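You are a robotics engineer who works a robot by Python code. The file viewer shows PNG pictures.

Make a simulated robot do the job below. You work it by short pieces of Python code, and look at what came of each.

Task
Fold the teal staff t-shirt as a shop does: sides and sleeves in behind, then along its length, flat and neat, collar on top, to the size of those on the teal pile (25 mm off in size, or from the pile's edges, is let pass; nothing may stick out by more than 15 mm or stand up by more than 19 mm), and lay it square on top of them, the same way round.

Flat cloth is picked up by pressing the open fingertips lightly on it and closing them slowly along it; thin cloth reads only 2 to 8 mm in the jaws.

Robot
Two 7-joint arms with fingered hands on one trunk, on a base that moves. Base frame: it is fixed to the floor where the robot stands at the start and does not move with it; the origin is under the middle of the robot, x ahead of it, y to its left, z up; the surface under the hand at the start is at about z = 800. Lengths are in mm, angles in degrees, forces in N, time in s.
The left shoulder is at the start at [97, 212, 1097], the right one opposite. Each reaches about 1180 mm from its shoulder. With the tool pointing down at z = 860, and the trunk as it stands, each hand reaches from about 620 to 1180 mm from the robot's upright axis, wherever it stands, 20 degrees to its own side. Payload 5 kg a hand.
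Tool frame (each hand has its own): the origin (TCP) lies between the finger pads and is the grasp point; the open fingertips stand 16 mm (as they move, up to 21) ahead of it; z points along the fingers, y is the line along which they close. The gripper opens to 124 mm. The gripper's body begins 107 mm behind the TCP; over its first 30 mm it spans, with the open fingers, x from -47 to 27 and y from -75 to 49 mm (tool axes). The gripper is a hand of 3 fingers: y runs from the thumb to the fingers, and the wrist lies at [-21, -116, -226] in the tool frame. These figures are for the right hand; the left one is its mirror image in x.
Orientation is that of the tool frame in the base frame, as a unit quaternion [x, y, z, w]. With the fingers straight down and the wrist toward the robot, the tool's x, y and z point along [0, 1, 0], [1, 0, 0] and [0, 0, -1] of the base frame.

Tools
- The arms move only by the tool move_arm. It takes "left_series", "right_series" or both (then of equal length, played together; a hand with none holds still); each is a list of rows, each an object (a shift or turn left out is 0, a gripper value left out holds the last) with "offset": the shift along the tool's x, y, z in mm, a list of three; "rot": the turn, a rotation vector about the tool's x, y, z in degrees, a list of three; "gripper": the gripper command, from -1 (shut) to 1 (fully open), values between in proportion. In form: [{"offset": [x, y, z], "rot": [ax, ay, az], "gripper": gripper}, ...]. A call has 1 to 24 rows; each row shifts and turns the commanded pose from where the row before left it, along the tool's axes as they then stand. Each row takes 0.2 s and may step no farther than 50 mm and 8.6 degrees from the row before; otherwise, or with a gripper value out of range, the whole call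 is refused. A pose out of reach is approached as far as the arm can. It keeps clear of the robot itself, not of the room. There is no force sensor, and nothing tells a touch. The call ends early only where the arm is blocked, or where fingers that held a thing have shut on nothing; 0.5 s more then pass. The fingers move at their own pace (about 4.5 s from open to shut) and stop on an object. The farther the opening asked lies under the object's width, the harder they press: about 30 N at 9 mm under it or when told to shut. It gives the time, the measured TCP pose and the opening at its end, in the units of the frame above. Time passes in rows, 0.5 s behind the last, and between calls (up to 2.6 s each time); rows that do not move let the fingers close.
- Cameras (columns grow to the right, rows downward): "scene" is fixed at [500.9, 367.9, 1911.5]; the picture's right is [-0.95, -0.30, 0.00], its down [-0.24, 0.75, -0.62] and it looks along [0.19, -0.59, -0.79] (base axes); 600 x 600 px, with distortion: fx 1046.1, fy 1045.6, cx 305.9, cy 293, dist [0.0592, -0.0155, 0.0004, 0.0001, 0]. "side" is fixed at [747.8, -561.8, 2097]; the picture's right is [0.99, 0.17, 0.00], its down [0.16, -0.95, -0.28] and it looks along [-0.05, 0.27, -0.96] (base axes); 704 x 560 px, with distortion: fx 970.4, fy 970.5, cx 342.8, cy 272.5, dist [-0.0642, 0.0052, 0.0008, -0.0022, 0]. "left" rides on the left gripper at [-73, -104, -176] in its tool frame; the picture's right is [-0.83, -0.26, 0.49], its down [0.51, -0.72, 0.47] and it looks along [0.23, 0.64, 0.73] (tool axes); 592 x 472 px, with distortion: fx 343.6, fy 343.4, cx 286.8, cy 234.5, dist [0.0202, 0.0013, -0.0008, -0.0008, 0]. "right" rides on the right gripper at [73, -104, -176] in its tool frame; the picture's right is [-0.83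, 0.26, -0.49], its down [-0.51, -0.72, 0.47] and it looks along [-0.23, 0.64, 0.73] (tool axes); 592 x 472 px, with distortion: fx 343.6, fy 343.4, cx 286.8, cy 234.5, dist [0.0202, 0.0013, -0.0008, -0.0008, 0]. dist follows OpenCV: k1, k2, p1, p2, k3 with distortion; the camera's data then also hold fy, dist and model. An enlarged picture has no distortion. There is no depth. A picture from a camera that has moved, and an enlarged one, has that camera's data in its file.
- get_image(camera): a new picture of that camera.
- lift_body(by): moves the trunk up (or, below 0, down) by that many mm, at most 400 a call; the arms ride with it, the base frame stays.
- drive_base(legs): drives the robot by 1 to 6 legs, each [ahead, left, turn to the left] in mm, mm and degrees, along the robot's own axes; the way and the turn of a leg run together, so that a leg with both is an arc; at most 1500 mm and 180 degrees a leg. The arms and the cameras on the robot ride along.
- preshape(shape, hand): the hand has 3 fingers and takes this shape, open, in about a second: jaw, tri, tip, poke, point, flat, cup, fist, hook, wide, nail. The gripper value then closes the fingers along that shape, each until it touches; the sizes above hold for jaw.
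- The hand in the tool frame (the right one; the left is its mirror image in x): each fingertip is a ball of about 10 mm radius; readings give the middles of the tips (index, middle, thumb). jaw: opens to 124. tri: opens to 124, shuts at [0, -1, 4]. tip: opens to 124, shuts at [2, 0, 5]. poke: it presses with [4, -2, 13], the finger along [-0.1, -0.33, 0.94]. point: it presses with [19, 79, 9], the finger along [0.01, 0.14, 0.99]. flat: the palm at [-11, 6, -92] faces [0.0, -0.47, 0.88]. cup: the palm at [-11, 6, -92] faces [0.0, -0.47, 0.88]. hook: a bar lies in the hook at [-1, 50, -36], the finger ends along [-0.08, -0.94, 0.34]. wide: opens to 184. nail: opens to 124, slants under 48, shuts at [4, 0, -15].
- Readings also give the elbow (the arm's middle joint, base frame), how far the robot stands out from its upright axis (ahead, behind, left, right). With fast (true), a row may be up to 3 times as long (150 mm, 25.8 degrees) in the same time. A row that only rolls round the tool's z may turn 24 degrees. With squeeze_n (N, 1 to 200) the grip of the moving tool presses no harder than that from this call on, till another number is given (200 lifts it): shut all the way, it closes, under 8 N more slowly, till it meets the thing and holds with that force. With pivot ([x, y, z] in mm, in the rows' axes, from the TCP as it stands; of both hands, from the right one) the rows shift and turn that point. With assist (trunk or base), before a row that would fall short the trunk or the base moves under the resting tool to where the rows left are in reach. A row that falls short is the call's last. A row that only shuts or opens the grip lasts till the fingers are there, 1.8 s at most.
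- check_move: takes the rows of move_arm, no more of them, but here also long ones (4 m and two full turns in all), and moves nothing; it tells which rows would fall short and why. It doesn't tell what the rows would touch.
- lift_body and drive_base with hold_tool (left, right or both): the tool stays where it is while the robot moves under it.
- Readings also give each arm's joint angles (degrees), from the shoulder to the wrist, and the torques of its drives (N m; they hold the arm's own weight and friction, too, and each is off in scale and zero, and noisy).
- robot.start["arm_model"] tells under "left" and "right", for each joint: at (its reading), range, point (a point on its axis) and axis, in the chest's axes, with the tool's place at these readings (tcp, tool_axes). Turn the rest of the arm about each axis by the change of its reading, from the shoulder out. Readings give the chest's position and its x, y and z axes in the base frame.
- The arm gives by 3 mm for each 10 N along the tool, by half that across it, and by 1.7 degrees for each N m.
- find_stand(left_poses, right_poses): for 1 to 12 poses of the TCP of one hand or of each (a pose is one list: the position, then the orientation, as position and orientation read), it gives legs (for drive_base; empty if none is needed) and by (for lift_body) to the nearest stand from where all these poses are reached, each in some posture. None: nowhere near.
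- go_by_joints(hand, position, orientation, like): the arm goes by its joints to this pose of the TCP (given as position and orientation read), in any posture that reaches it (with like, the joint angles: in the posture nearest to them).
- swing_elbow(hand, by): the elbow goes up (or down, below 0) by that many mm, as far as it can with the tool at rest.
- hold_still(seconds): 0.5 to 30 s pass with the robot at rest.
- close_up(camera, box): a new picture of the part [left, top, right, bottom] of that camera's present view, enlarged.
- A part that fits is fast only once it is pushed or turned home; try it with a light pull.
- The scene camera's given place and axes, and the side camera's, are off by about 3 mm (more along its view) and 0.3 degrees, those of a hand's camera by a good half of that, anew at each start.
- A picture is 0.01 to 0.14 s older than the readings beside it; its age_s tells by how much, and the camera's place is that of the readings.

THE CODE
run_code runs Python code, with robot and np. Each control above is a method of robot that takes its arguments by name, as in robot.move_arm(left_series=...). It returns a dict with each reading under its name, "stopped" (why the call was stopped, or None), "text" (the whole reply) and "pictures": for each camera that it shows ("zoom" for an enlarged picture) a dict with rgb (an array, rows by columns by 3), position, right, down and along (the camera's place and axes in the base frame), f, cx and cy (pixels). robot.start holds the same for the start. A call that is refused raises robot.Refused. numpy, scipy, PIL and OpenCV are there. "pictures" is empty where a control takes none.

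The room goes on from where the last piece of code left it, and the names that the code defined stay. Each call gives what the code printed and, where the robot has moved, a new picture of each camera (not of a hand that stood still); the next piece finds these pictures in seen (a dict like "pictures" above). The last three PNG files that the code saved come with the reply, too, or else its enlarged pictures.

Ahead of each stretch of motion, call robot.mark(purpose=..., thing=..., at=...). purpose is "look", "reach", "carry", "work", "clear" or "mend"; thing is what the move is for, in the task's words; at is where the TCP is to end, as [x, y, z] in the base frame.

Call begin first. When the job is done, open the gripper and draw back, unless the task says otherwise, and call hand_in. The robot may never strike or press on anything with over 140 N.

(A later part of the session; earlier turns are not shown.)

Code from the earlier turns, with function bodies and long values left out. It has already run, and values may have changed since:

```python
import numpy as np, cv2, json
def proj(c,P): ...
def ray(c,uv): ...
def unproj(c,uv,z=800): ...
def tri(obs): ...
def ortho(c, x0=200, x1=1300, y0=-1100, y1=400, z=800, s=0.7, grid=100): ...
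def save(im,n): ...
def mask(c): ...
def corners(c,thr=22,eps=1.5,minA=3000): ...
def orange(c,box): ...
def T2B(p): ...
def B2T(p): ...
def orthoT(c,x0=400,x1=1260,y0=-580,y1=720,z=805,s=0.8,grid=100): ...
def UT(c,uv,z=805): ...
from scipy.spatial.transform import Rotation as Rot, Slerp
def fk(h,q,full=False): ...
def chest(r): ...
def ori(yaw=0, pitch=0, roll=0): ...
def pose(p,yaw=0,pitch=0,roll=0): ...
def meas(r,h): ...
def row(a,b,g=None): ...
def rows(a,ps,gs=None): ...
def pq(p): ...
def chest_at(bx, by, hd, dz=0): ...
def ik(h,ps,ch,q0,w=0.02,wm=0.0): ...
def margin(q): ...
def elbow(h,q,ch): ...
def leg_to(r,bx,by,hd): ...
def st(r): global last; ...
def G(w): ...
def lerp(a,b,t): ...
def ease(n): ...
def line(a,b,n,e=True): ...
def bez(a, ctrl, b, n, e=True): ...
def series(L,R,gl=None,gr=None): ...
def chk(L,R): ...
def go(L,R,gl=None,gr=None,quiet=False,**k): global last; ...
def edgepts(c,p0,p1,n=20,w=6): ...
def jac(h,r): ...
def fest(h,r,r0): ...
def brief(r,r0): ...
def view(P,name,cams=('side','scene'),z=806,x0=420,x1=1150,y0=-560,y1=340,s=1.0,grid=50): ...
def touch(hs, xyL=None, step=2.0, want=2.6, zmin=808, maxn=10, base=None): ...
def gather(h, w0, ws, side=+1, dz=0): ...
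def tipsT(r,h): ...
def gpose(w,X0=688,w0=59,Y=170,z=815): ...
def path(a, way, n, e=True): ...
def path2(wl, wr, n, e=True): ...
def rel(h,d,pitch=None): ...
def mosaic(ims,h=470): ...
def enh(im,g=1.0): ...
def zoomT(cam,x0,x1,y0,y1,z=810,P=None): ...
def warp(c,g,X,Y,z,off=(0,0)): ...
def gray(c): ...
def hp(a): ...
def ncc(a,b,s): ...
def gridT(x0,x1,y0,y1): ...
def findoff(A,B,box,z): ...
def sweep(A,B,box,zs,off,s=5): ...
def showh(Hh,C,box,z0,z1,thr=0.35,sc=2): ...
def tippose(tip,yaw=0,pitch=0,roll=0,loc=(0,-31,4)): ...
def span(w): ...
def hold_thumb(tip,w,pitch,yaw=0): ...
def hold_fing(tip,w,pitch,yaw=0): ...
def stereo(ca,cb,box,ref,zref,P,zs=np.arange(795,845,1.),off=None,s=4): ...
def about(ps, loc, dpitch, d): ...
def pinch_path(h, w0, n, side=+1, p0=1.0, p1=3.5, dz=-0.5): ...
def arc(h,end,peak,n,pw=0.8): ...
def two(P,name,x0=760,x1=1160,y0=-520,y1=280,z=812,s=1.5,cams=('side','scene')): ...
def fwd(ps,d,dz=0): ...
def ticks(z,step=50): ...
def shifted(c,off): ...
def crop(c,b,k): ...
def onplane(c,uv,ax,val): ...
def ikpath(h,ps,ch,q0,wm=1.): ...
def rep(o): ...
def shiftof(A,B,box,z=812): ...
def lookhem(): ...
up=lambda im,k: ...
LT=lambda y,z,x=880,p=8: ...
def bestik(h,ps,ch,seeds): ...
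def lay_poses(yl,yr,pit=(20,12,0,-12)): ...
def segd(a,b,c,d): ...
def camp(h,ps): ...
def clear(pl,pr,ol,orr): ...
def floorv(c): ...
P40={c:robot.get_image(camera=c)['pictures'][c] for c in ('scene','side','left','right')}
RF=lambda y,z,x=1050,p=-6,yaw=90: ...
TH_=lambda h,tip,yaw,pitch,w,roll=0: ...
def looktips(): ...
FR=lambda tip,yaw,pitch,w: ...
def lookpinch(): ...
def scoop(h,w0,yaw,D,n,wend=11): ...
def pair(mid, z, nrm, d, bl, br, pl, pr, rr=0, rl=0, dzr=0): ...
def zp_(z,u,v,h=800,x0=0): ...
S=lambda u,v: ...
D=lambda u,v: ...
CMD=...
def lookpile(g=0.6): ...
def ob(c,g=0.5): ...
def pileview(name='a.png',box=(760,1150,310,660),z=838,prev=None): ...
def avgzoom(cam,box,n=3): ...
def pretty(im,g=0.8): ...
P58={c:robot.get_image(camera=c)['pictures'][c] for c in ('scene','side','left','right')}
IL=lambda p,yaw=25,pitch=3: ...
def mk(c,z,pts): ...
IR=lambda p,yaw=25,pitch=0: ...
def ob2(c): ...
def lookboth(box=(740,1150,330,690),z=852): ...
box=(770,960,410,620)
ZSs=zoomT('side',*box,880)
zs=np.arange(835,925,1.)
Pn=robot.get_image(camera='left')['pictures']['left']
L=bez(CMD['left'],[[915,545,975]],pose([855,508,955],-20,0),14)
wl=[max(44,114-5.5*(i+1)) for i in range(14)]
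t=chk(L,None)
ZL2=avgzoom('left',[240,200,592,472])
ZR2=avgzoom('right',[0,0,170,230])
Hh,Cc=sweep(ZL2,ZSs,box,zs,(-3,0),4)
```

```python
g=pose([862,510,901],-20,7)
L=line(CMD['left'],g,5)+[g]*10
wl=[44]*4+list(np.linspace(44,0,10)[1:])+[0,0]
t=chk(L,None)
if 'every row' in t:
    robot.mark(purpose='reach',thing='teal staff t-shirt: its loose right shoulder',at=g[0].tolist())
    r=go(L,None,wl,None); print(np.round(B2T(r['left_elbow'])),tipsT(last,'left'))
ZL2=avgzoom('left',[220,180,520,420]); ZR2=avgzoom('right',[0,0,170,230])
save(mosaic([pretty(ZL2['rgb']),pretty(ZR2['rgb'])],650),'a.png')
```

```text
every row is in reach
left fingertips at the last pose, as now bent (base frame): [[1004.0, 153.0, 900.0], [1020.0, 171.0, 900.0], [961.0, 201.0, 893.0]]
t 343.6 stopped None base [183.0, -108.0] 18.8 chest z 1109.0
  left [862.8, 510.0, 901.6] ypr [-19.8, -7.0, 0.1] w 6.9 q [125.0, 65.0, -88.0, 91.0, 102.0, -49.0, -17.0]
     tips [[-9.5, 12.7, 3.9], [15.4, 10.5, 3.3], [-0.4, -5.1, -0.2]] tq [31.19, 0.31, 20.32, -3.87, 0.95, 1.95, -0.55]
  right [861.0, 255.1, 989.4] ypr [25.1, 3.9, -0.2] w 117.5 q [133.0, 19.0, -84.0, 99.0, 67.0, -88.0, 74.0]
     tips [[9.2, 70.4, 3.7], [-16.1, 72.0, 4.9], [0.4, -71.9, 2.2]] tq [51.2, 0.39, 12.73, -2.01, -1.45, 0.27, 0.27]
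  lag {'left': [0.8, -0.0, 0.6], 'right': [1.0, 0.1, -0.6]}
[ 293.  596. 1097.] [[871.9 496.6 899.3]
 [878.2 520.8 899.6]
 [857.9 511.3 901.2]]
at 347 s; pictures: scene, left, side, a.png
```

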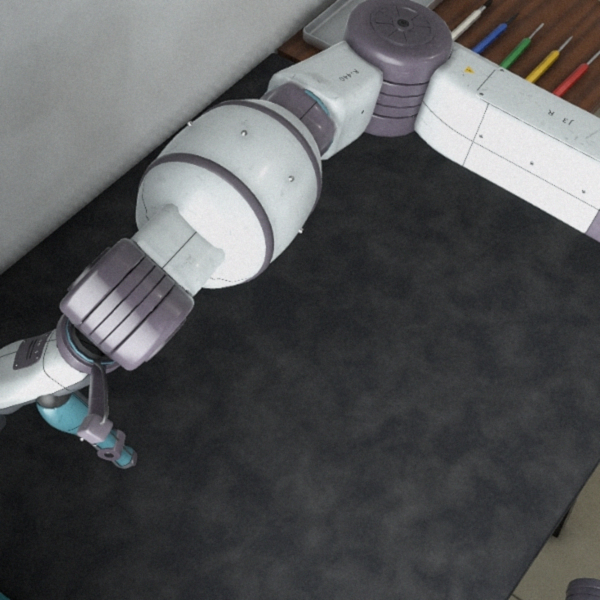

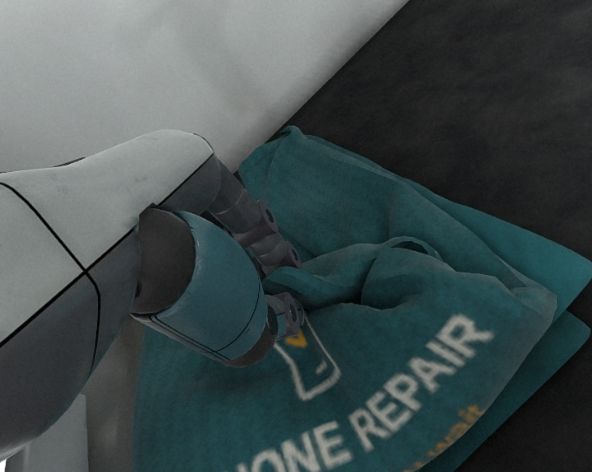

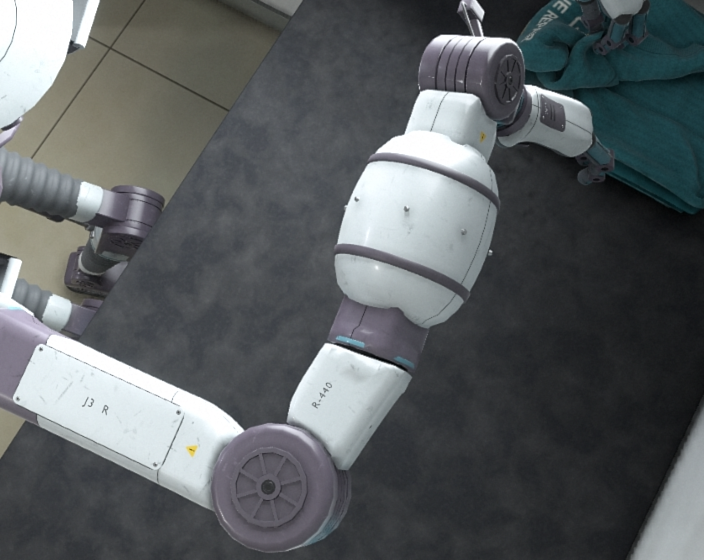

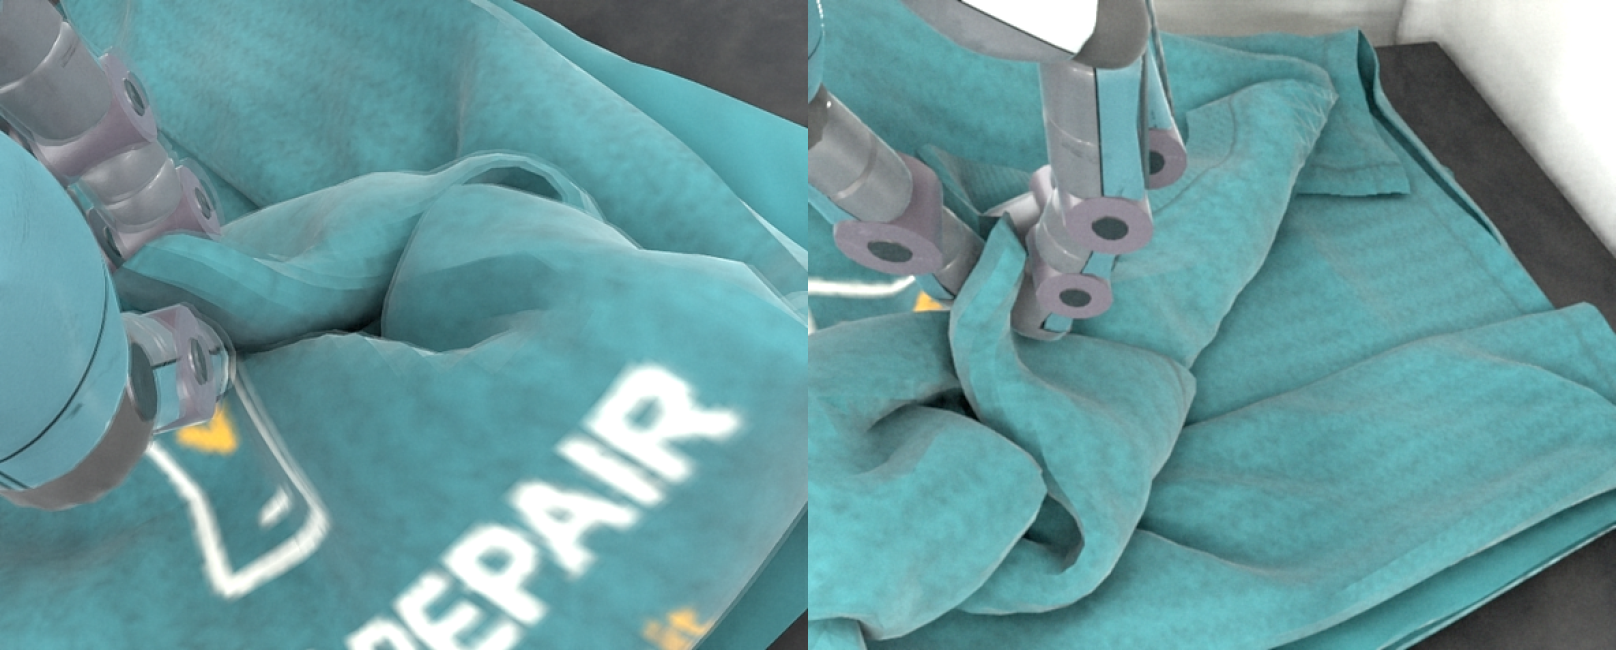

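```python
from scipy.interpolate import PchipInterpolator
def path1(h,W,n,e=True):
    ps=[CMD[h]]+W; d=np.r_[0,np.cumsum(np.linalg.norm(np.diff(np.array([p[0] for p in ps]),axis=0),axis=1)+1e-3)]; d/=d[-1]
    f=PchipInterpolator(d,np.array([p[0] for p in ps])); sl=Slerp(d,Rot.from_matrix([p[1] for p in ps]))
    return [(f(t),sl(min(t,1.)).as_matrix()) for t in (ease(n) if e else np.arange(1,n+1)/n)]
L=path1('left',[pose([880,505,965],-22,6),pose([935,480,1020],-30,4),pose([1000,435,1000],-38,2),pose([1040,405,960],-42,0)],16)
t=chk(L,None)
if 'every row' in t:
    robot.mark(purpose='work',thing='teal staff t-shirt: turn the right shoulder over',at=L[-1][0].tolist())
    r=go(L,None,0,None); print(np.round(B2T(r['left_elbow'])))
V65=lookboth()
```

```text
every row is in reach
left fingertips at the last pose, as now bent (base frame): [[1113.0, 6.0, 955.0], [1135.0, 19.0, 956.0], [1116.0, 26.0, 959.0]]
t 352.9 stopped None base [183.0, -108.0] 18.8 chest z 1106.6
  left [1040.6, 404.4, 959.8] ypr [-41.7, 0.0, 0.0] w 3.7 q [130.0, 34.0, -84.0, 55.0, 112.0, -69.0, -42.0]
     tips [[-8.7, 10.8, 5.7], [17.0, 10.3, 4.4], [2.3, -4.8, 0.6]] tq [46.59, -0.43, 18.34, -1.65, 1.41, 1.74, -0.51]
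  right [861.0, 255.2, 989.4] ypr [25.1, 3.9, -0.2] w 117.5 q [134.0, 19.0, -84.0, 99.0, 67.0, -88.0, 74.0]
     tips [[9.2, 70.4, 3.7], [-16.1, 72.0, 4.9], [0.4, -71.9, 2.2]] tq [49.57, 1.17, 11.98, -1.82, -1.45, 0.35, 0.24]
  lag {'left': [0.6, -0.6, -0.2], 'right': [1.0, 0.2, -0.6]}
[ 529.  481. 1125.]
[ 914.  419. 1136.] [ 747.  282. 1173.]
at 357 s; pictures: scene, left, side, a.png, b.png
```

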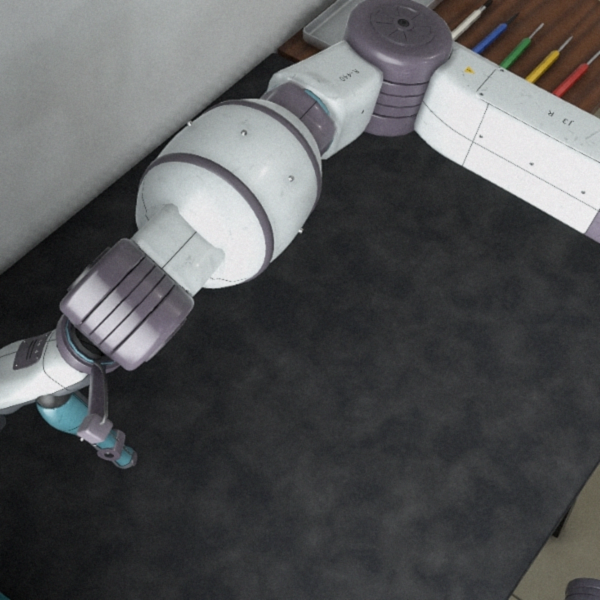

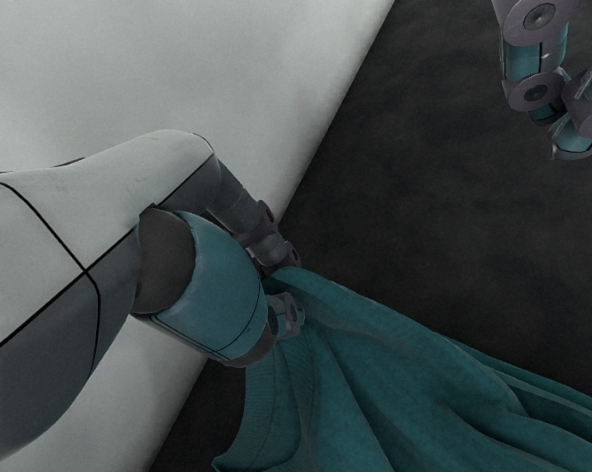

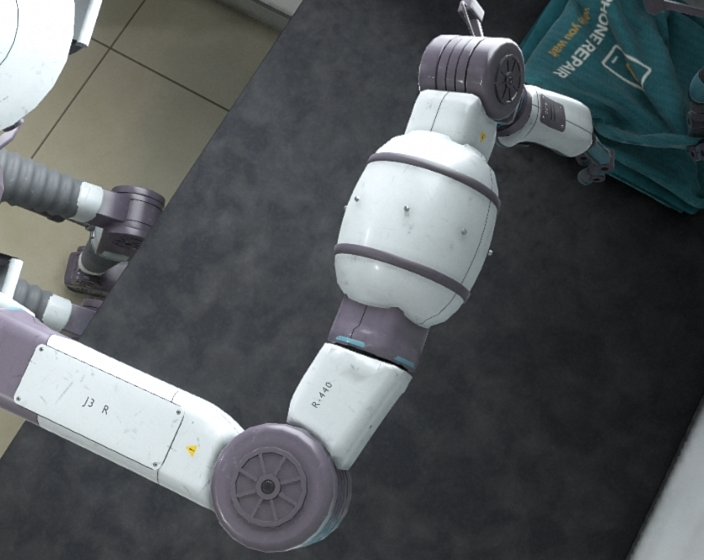

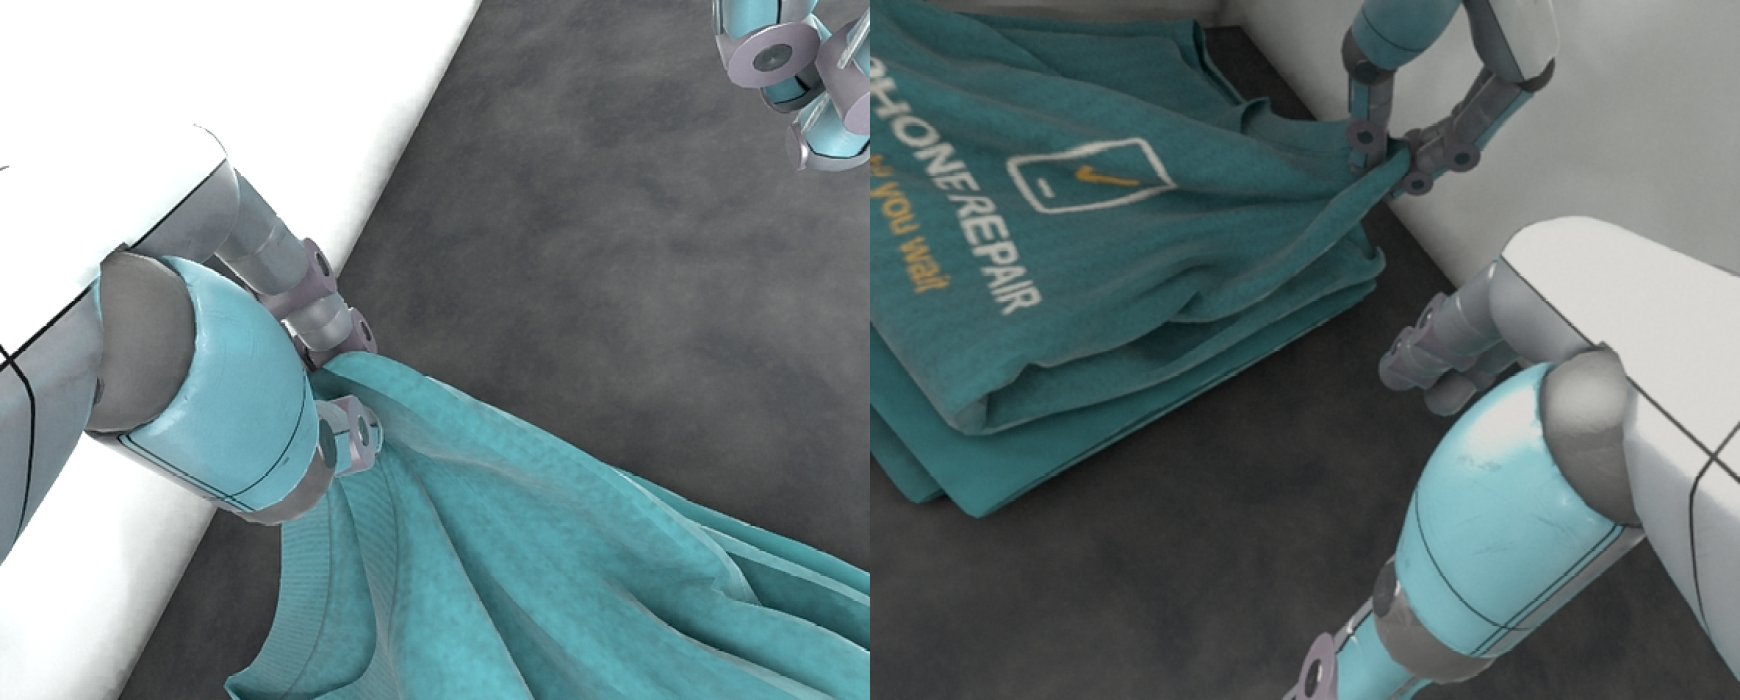

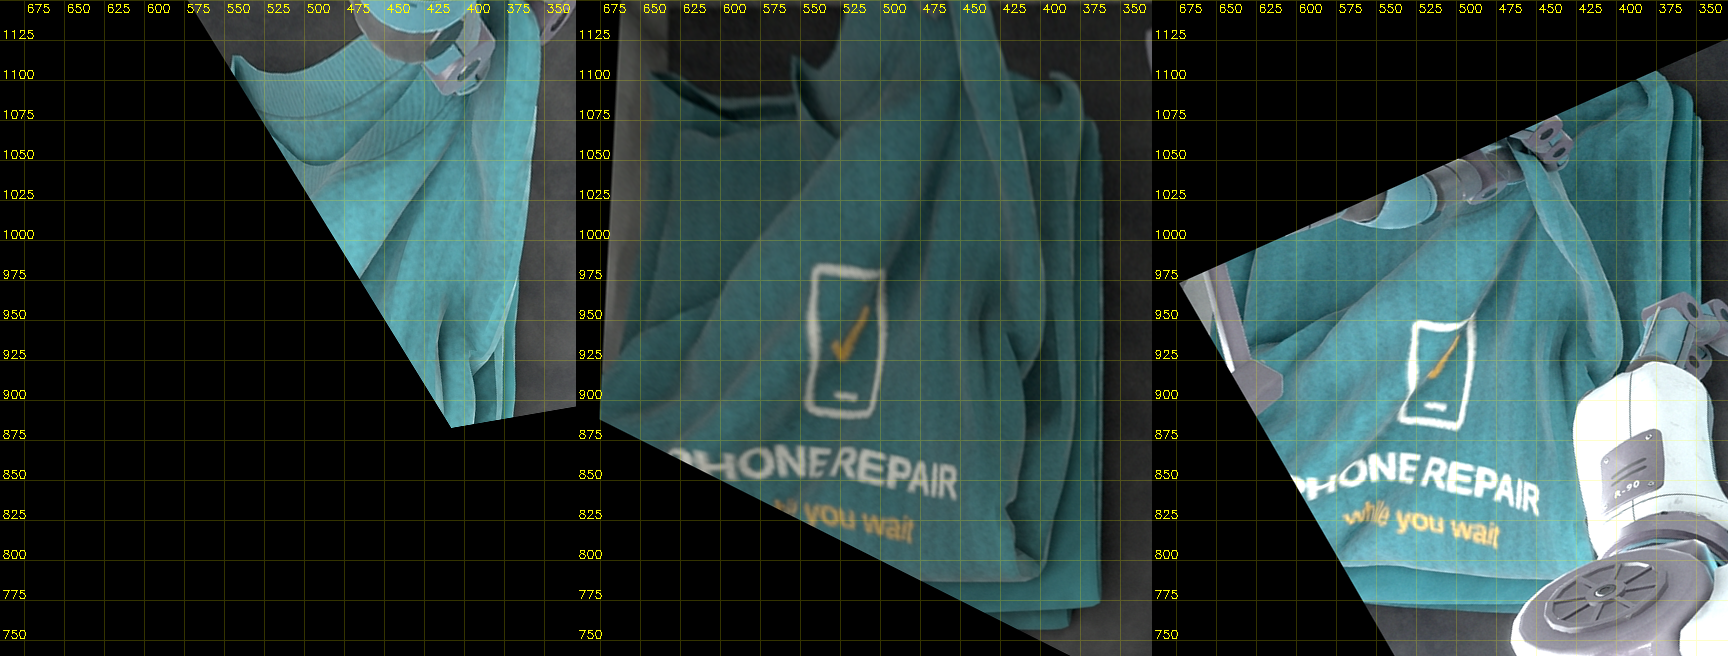

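```python
L=path1('left',[pose([1064,392,922],-44,0),pose([1080,384,886],-45,0)],8)
t=chk(L,None)
if 'every row' in t:
    r=go(L,None,0,None); print(np.round(B2T(r['left_elbow'])),tipsT(last,'left'))
V66=lookboth()
```

```text
every row is in reach
left fingertips at the last pose, as now bent (base frame): [[1143.0, -27.0, 881.0], [1165.0, -16.0, 882.0], [1146.0, -8.0, 885.0]]
t 361.5 stopped None base [183.0, -108.0] 18.8 chest z 1105.4
  left [1080.4, 382.9, 886.8] ypr [-44.7, -0.0, 0.2] w 3.7 q [125.0, 26.0, -84.0, 45.0, 113.0, -68.0, -50.0]
     tips [[-8.7, 10.8, 5.7], [15.5, 10.6, 4.1], [2.3, -4.8, 0.6]] tq [50.01, 0.5, 14.66, -1.96, 1.44, 1.47, -0.31]
  right [860.8, 255.1, 989.5] ypr [25.1, 3.9, -0.2] w 117.5 q [134.0, 19.0, -84.0, 99.0, 67.0, -88.0, 74.0]
     tips [[9.2, 70.4, 3.7], [-16.1, 72.0, 4.9], [0.4, -71.9, 2.2]] tq [49.91, 0.57, 11.83, -2.57, -1.6, 0.35, 0.24]
  lag {'left': [0.4, -1.1, 0.8], 'right': [0.8, 0.1, -0.5]}
[ 572.  440. 1090.] [[1082.   369.2  881.1]
 [1098.9  386.5  882.8]
 [1078.6  387.9  886.2]]
[ 955.  404. 1062.] [ 747.  282. 1173.]
at 366 s; pictures: scene, left, side, a.png, b.png
```

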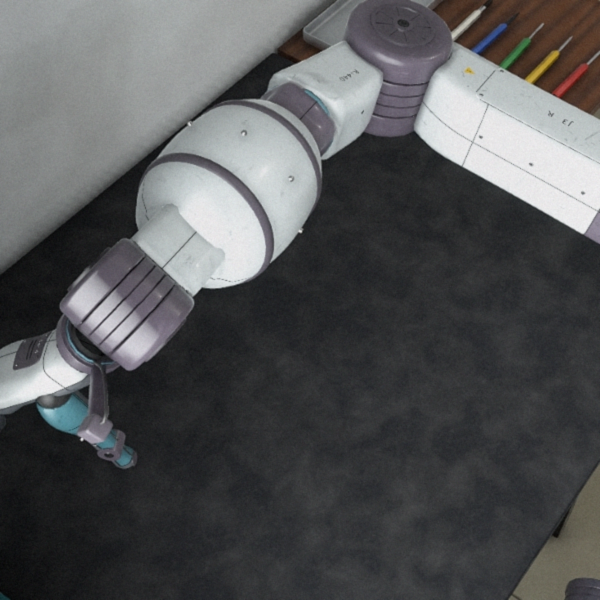

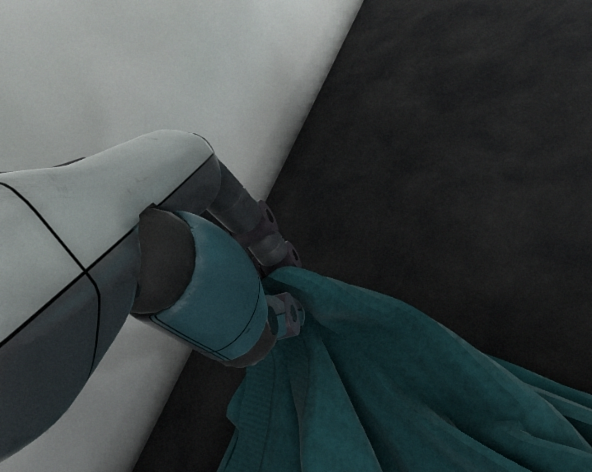

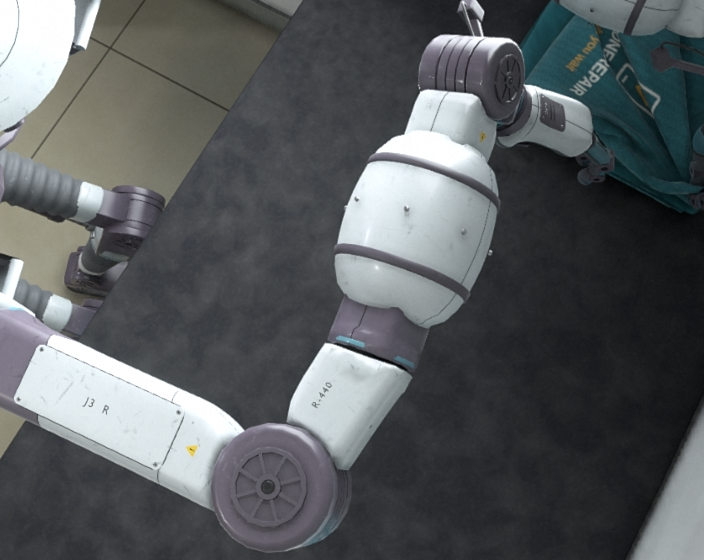

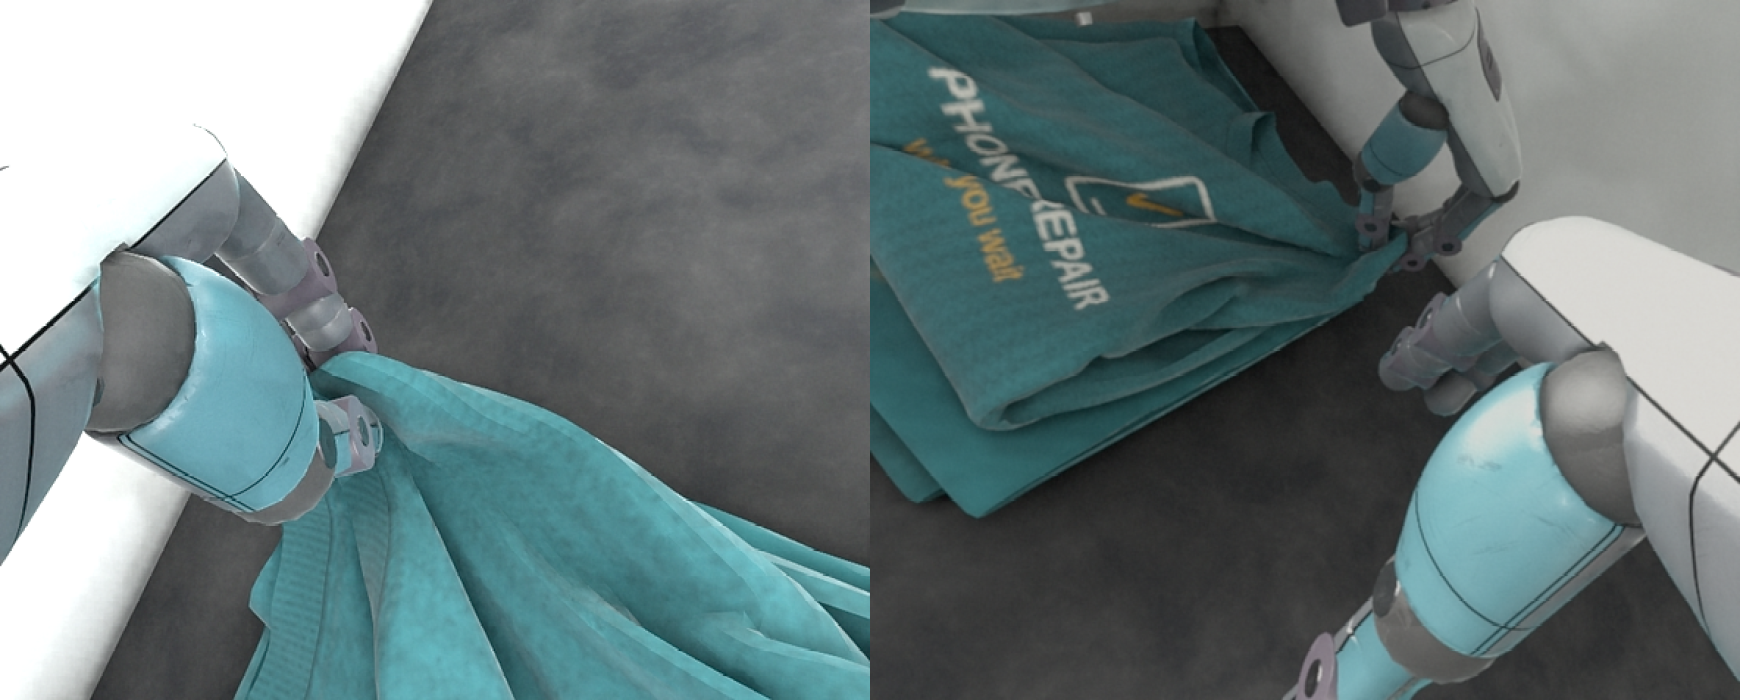

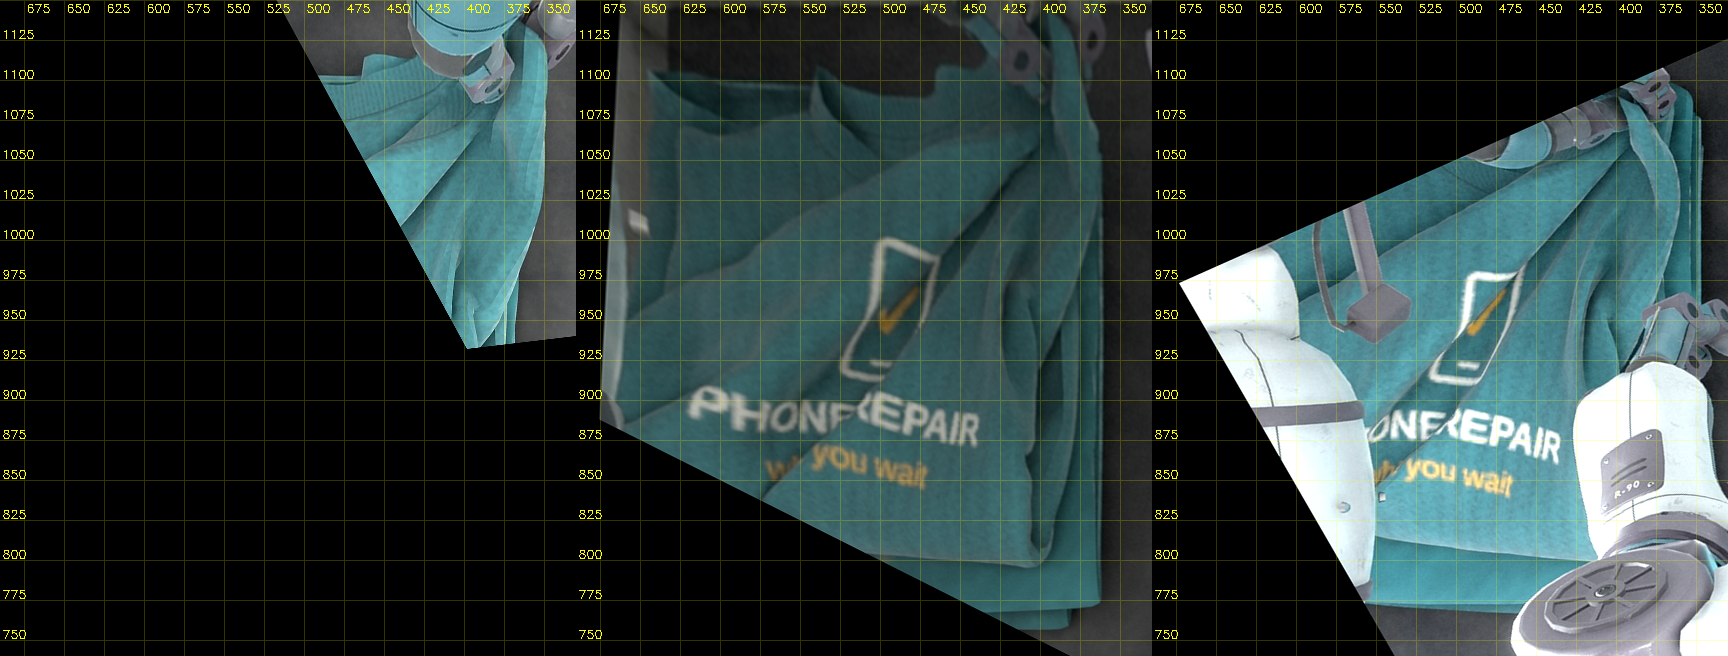

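```python
t0=tipsT(last,'left')[2]; dv=np.array([0.707,-0.707,0])
L=[];wl=[]
for w,adv,z in [(9,0,884),(14,0,882),(19,1,880),(24,3,879),(30,7,878),(35,13,878),(40,20,878),(45,27,879),(48,33,884),(48,36,896),(48,35,915)]:
    p=t0+dv*adv; p[2]=z
    L.append(tippose(p,-45+adv*0.15,min(8,adv*0.5),0,(0,-span(w)/2,4))); wl.append(w)
L+=bez(L[-1],[[1075,420,985]],pose([985,565,975],15,0),13); wl+=[48]*13
t=chk(L,None)
if 'every row' in t:
    robot.mark(purpose='clear',thing='teal staff t-shirt: let go of the right shoulder',at=L[-1][0].tolist())
    r=go(L,None,wl,None); print(np.round(B2T(r['left_elbow'])))
    V67=lookboth()
```

```text
every row is in reach
left fingertips at the last pose, as now bent (base frame): [[1130.0, 180.0, 970.0], [1132.0, 204.0, 971.0], [1115.0, 192.0, 974.0]]
t 373.4 stopped None base [183.0, -108.0] 18.8 chest z 1105.7
  left [985.2, 564.5, 975.0] ypr [14.9, -0.2, 0.1] w 46.7 q [141.0, 48.0, -102.0, 71.0, 87.0, -57.0, 22.0]
     tips [[-7.5, 34.0, 5.1], [16.1, 34.3, 5.1], [-0.2, -35.5, 3.5]] tq [41.13, -6.47, 20.97, -6.81, 0.44, 2.06, -0.33]
  right [861.0, 254.9, 989.6] ypr [25.1, 3.9, -0.2] w 117.5 q [134.0, 19.0, -84.0, 99.0, 67.0, -88.0, 74.0]
     tips [[9.2, 70.4, 3.7], [-16.1, 72.0, 4.9], [0.4, -71.9, 2.2]] tq [50.67, 0.4, 11.74, -2.35, -1.71, 0.2, 0.34]
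  lag {'left': [0.2, -0.5, 0.0], 'right': [1.0, -0.1, -0.4]}
[ 425.  545. 1176.]
[ 903.  466. 1151.] [ 747.  282. 1173.]
at 377 s; pictures: scene, left, side, a.png, b.png
```

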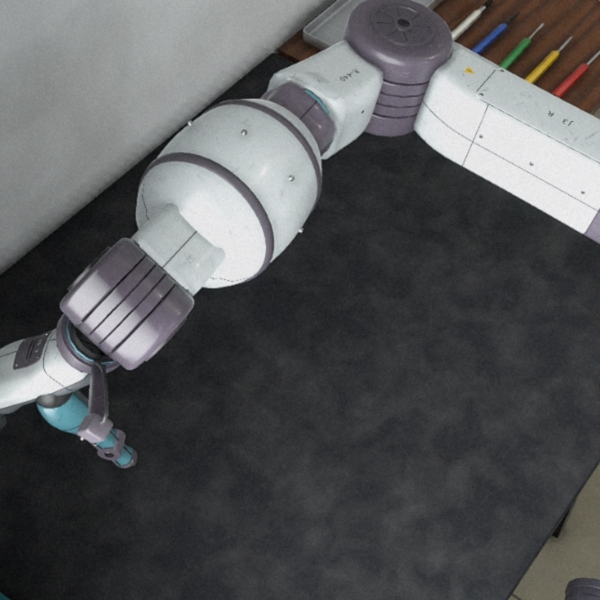

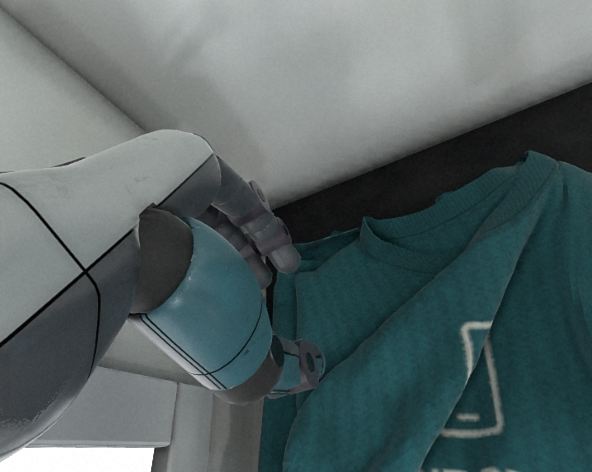

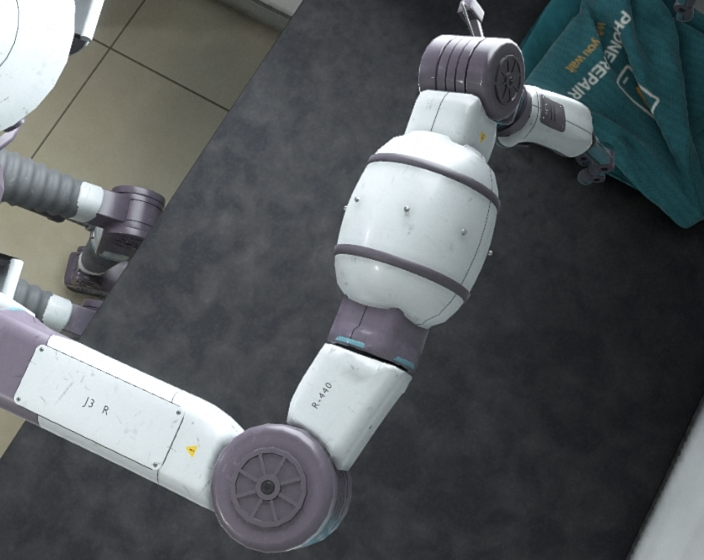

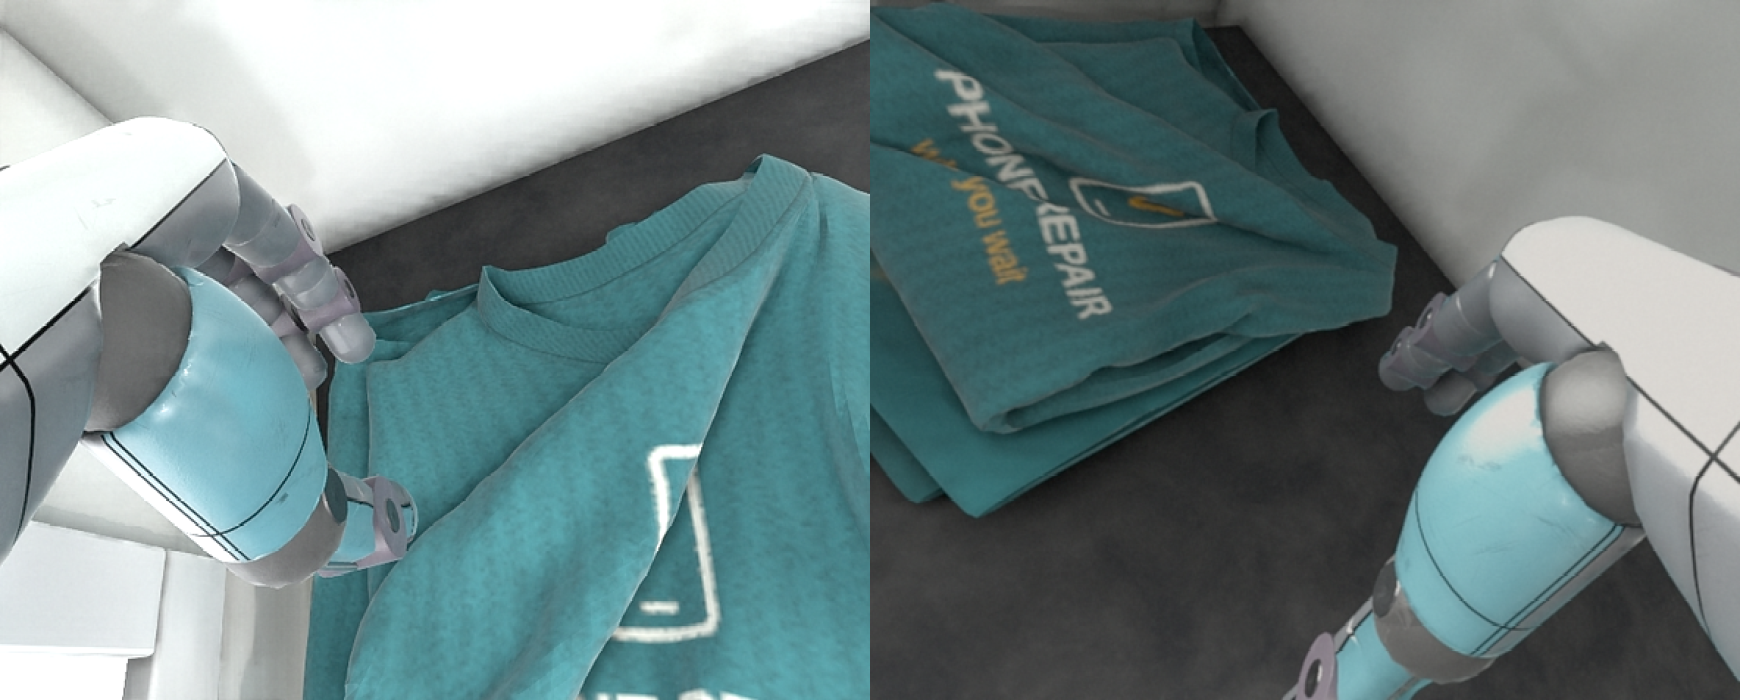

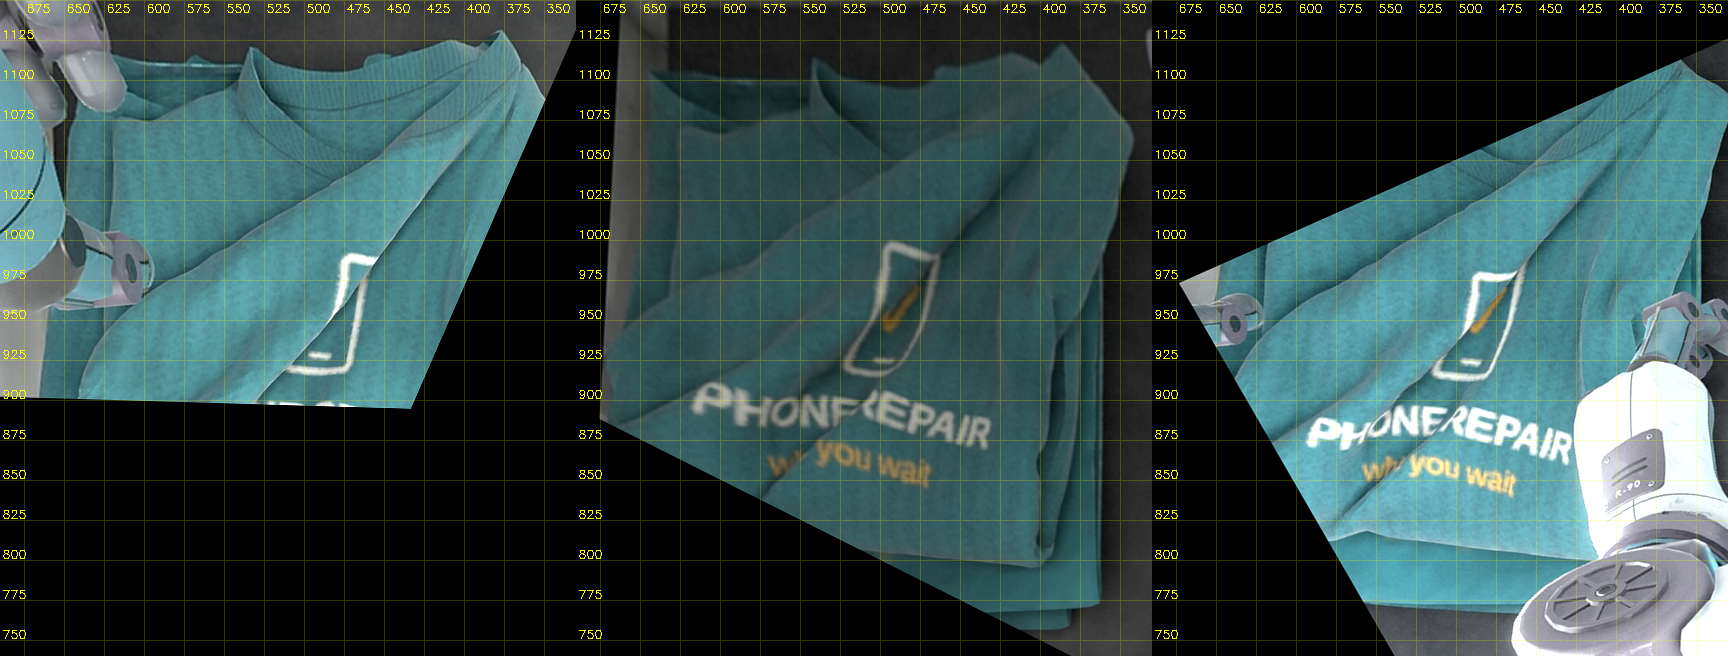

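```python
print(span(0),span(44),span(124))
st(last)
ZL,ZR,ZS=lookboth((730,1180,290,720),848)
```

```text
21.0 65.0 145.0
t 373.4 stopped None base [183.0, -108.0] 18.8 chest z 1105.7
  left [985.2, 564.5, 975.0] ypr [14.9, -0.2, 0.1] w 46.7 q [141.0, 48.0, -102.0, 71.0, 87.0, -57.0, 22.0]
     tips [[-7.5, 34.0, 5.1], [16.1, 34.3, 5.1], [-0.2, -35.5, 3.5]] tq [41.13, -6.47, 20.97, -6.81, 0.44, 2.06, -0.33]
  right [861.0, 254.9, 989.6] ypr [25.1, 3.9, -0.2] w 117.5 q [134.0, 19.0, -84.0, 99.0, 67.0, -88.0, 74.0]
     tips [[9.2, 70.4, 3.7], [-16.1, 72.0, 4.9], [0.4, -71.9, 2.2]] tq [50.67, 0.4, 11.74, -2.35, -1.71, 0.2, 0.34]
[ 902.  466. 1151.] [ 747.  282. 1173.]
at 383 s; pictures: a.png
```

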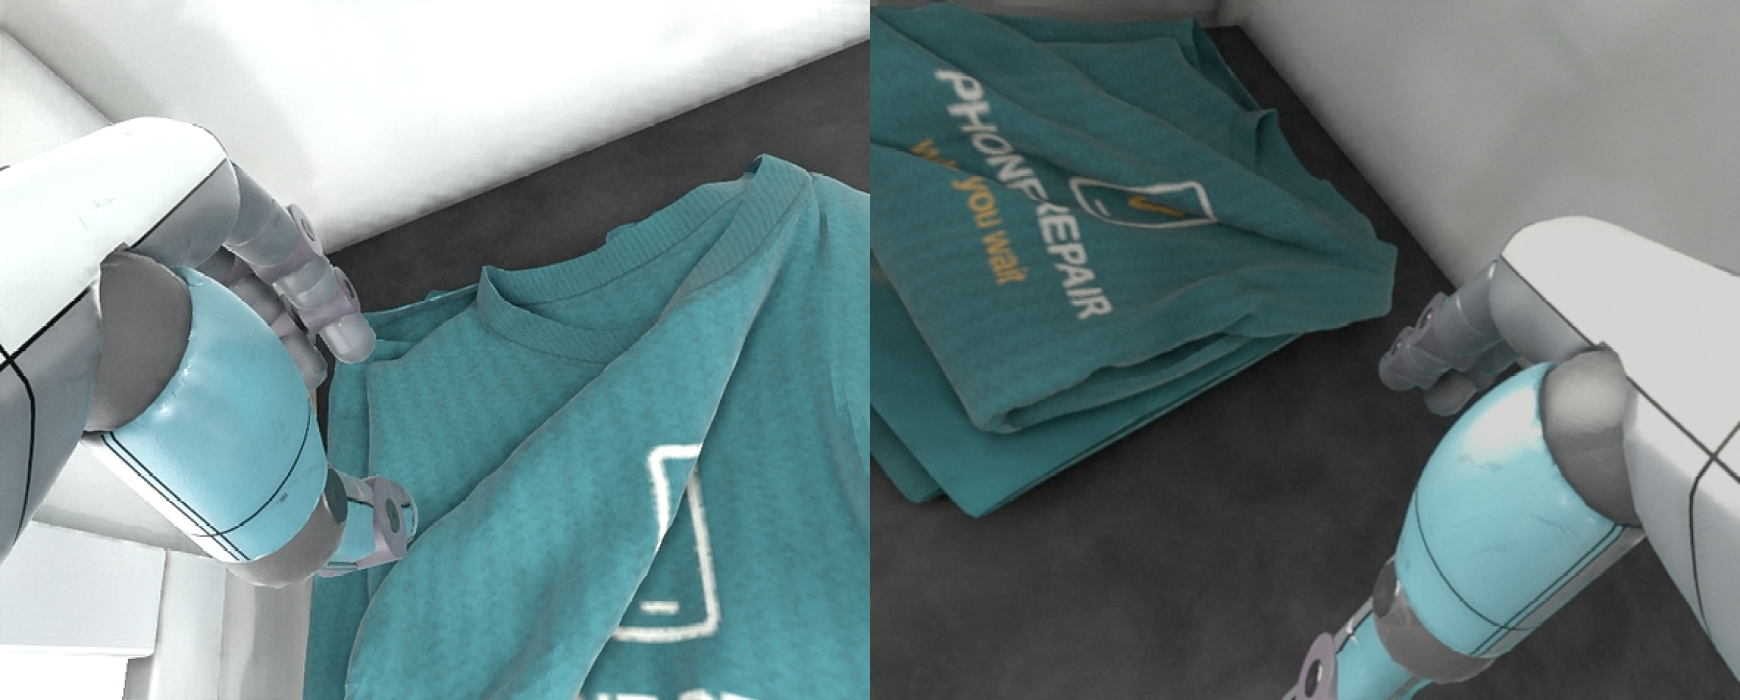

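```python
PL=robot.get_image(camera='left')['pictures']['left']; PR=robot.get_image(camera='right')['pictures']['right']
PS=robot.get_image(camera='side')['pictures']['side']; PC=robot.get_image(camera='scene')['pictures']['scene']
box=(730,1180,290,720)
save(np.hstack([orthoT(dict(Z,rgb=pretty(Z['rgb'])),*box,852,2,25) for Z in (PL,PR)]),'a.png')
save(orthoT(dict(ZS,rgb=pretty(ZS['rgb'])),*box,848,2,25),'b.png')
save(mosaic([enh(PL['rgb'],0.6),enh(PR['rgb'],0.6),PS['rgb']],480),'c.png')
```

```text
at 386 s; pictures: a.png, b.png, c.png
```

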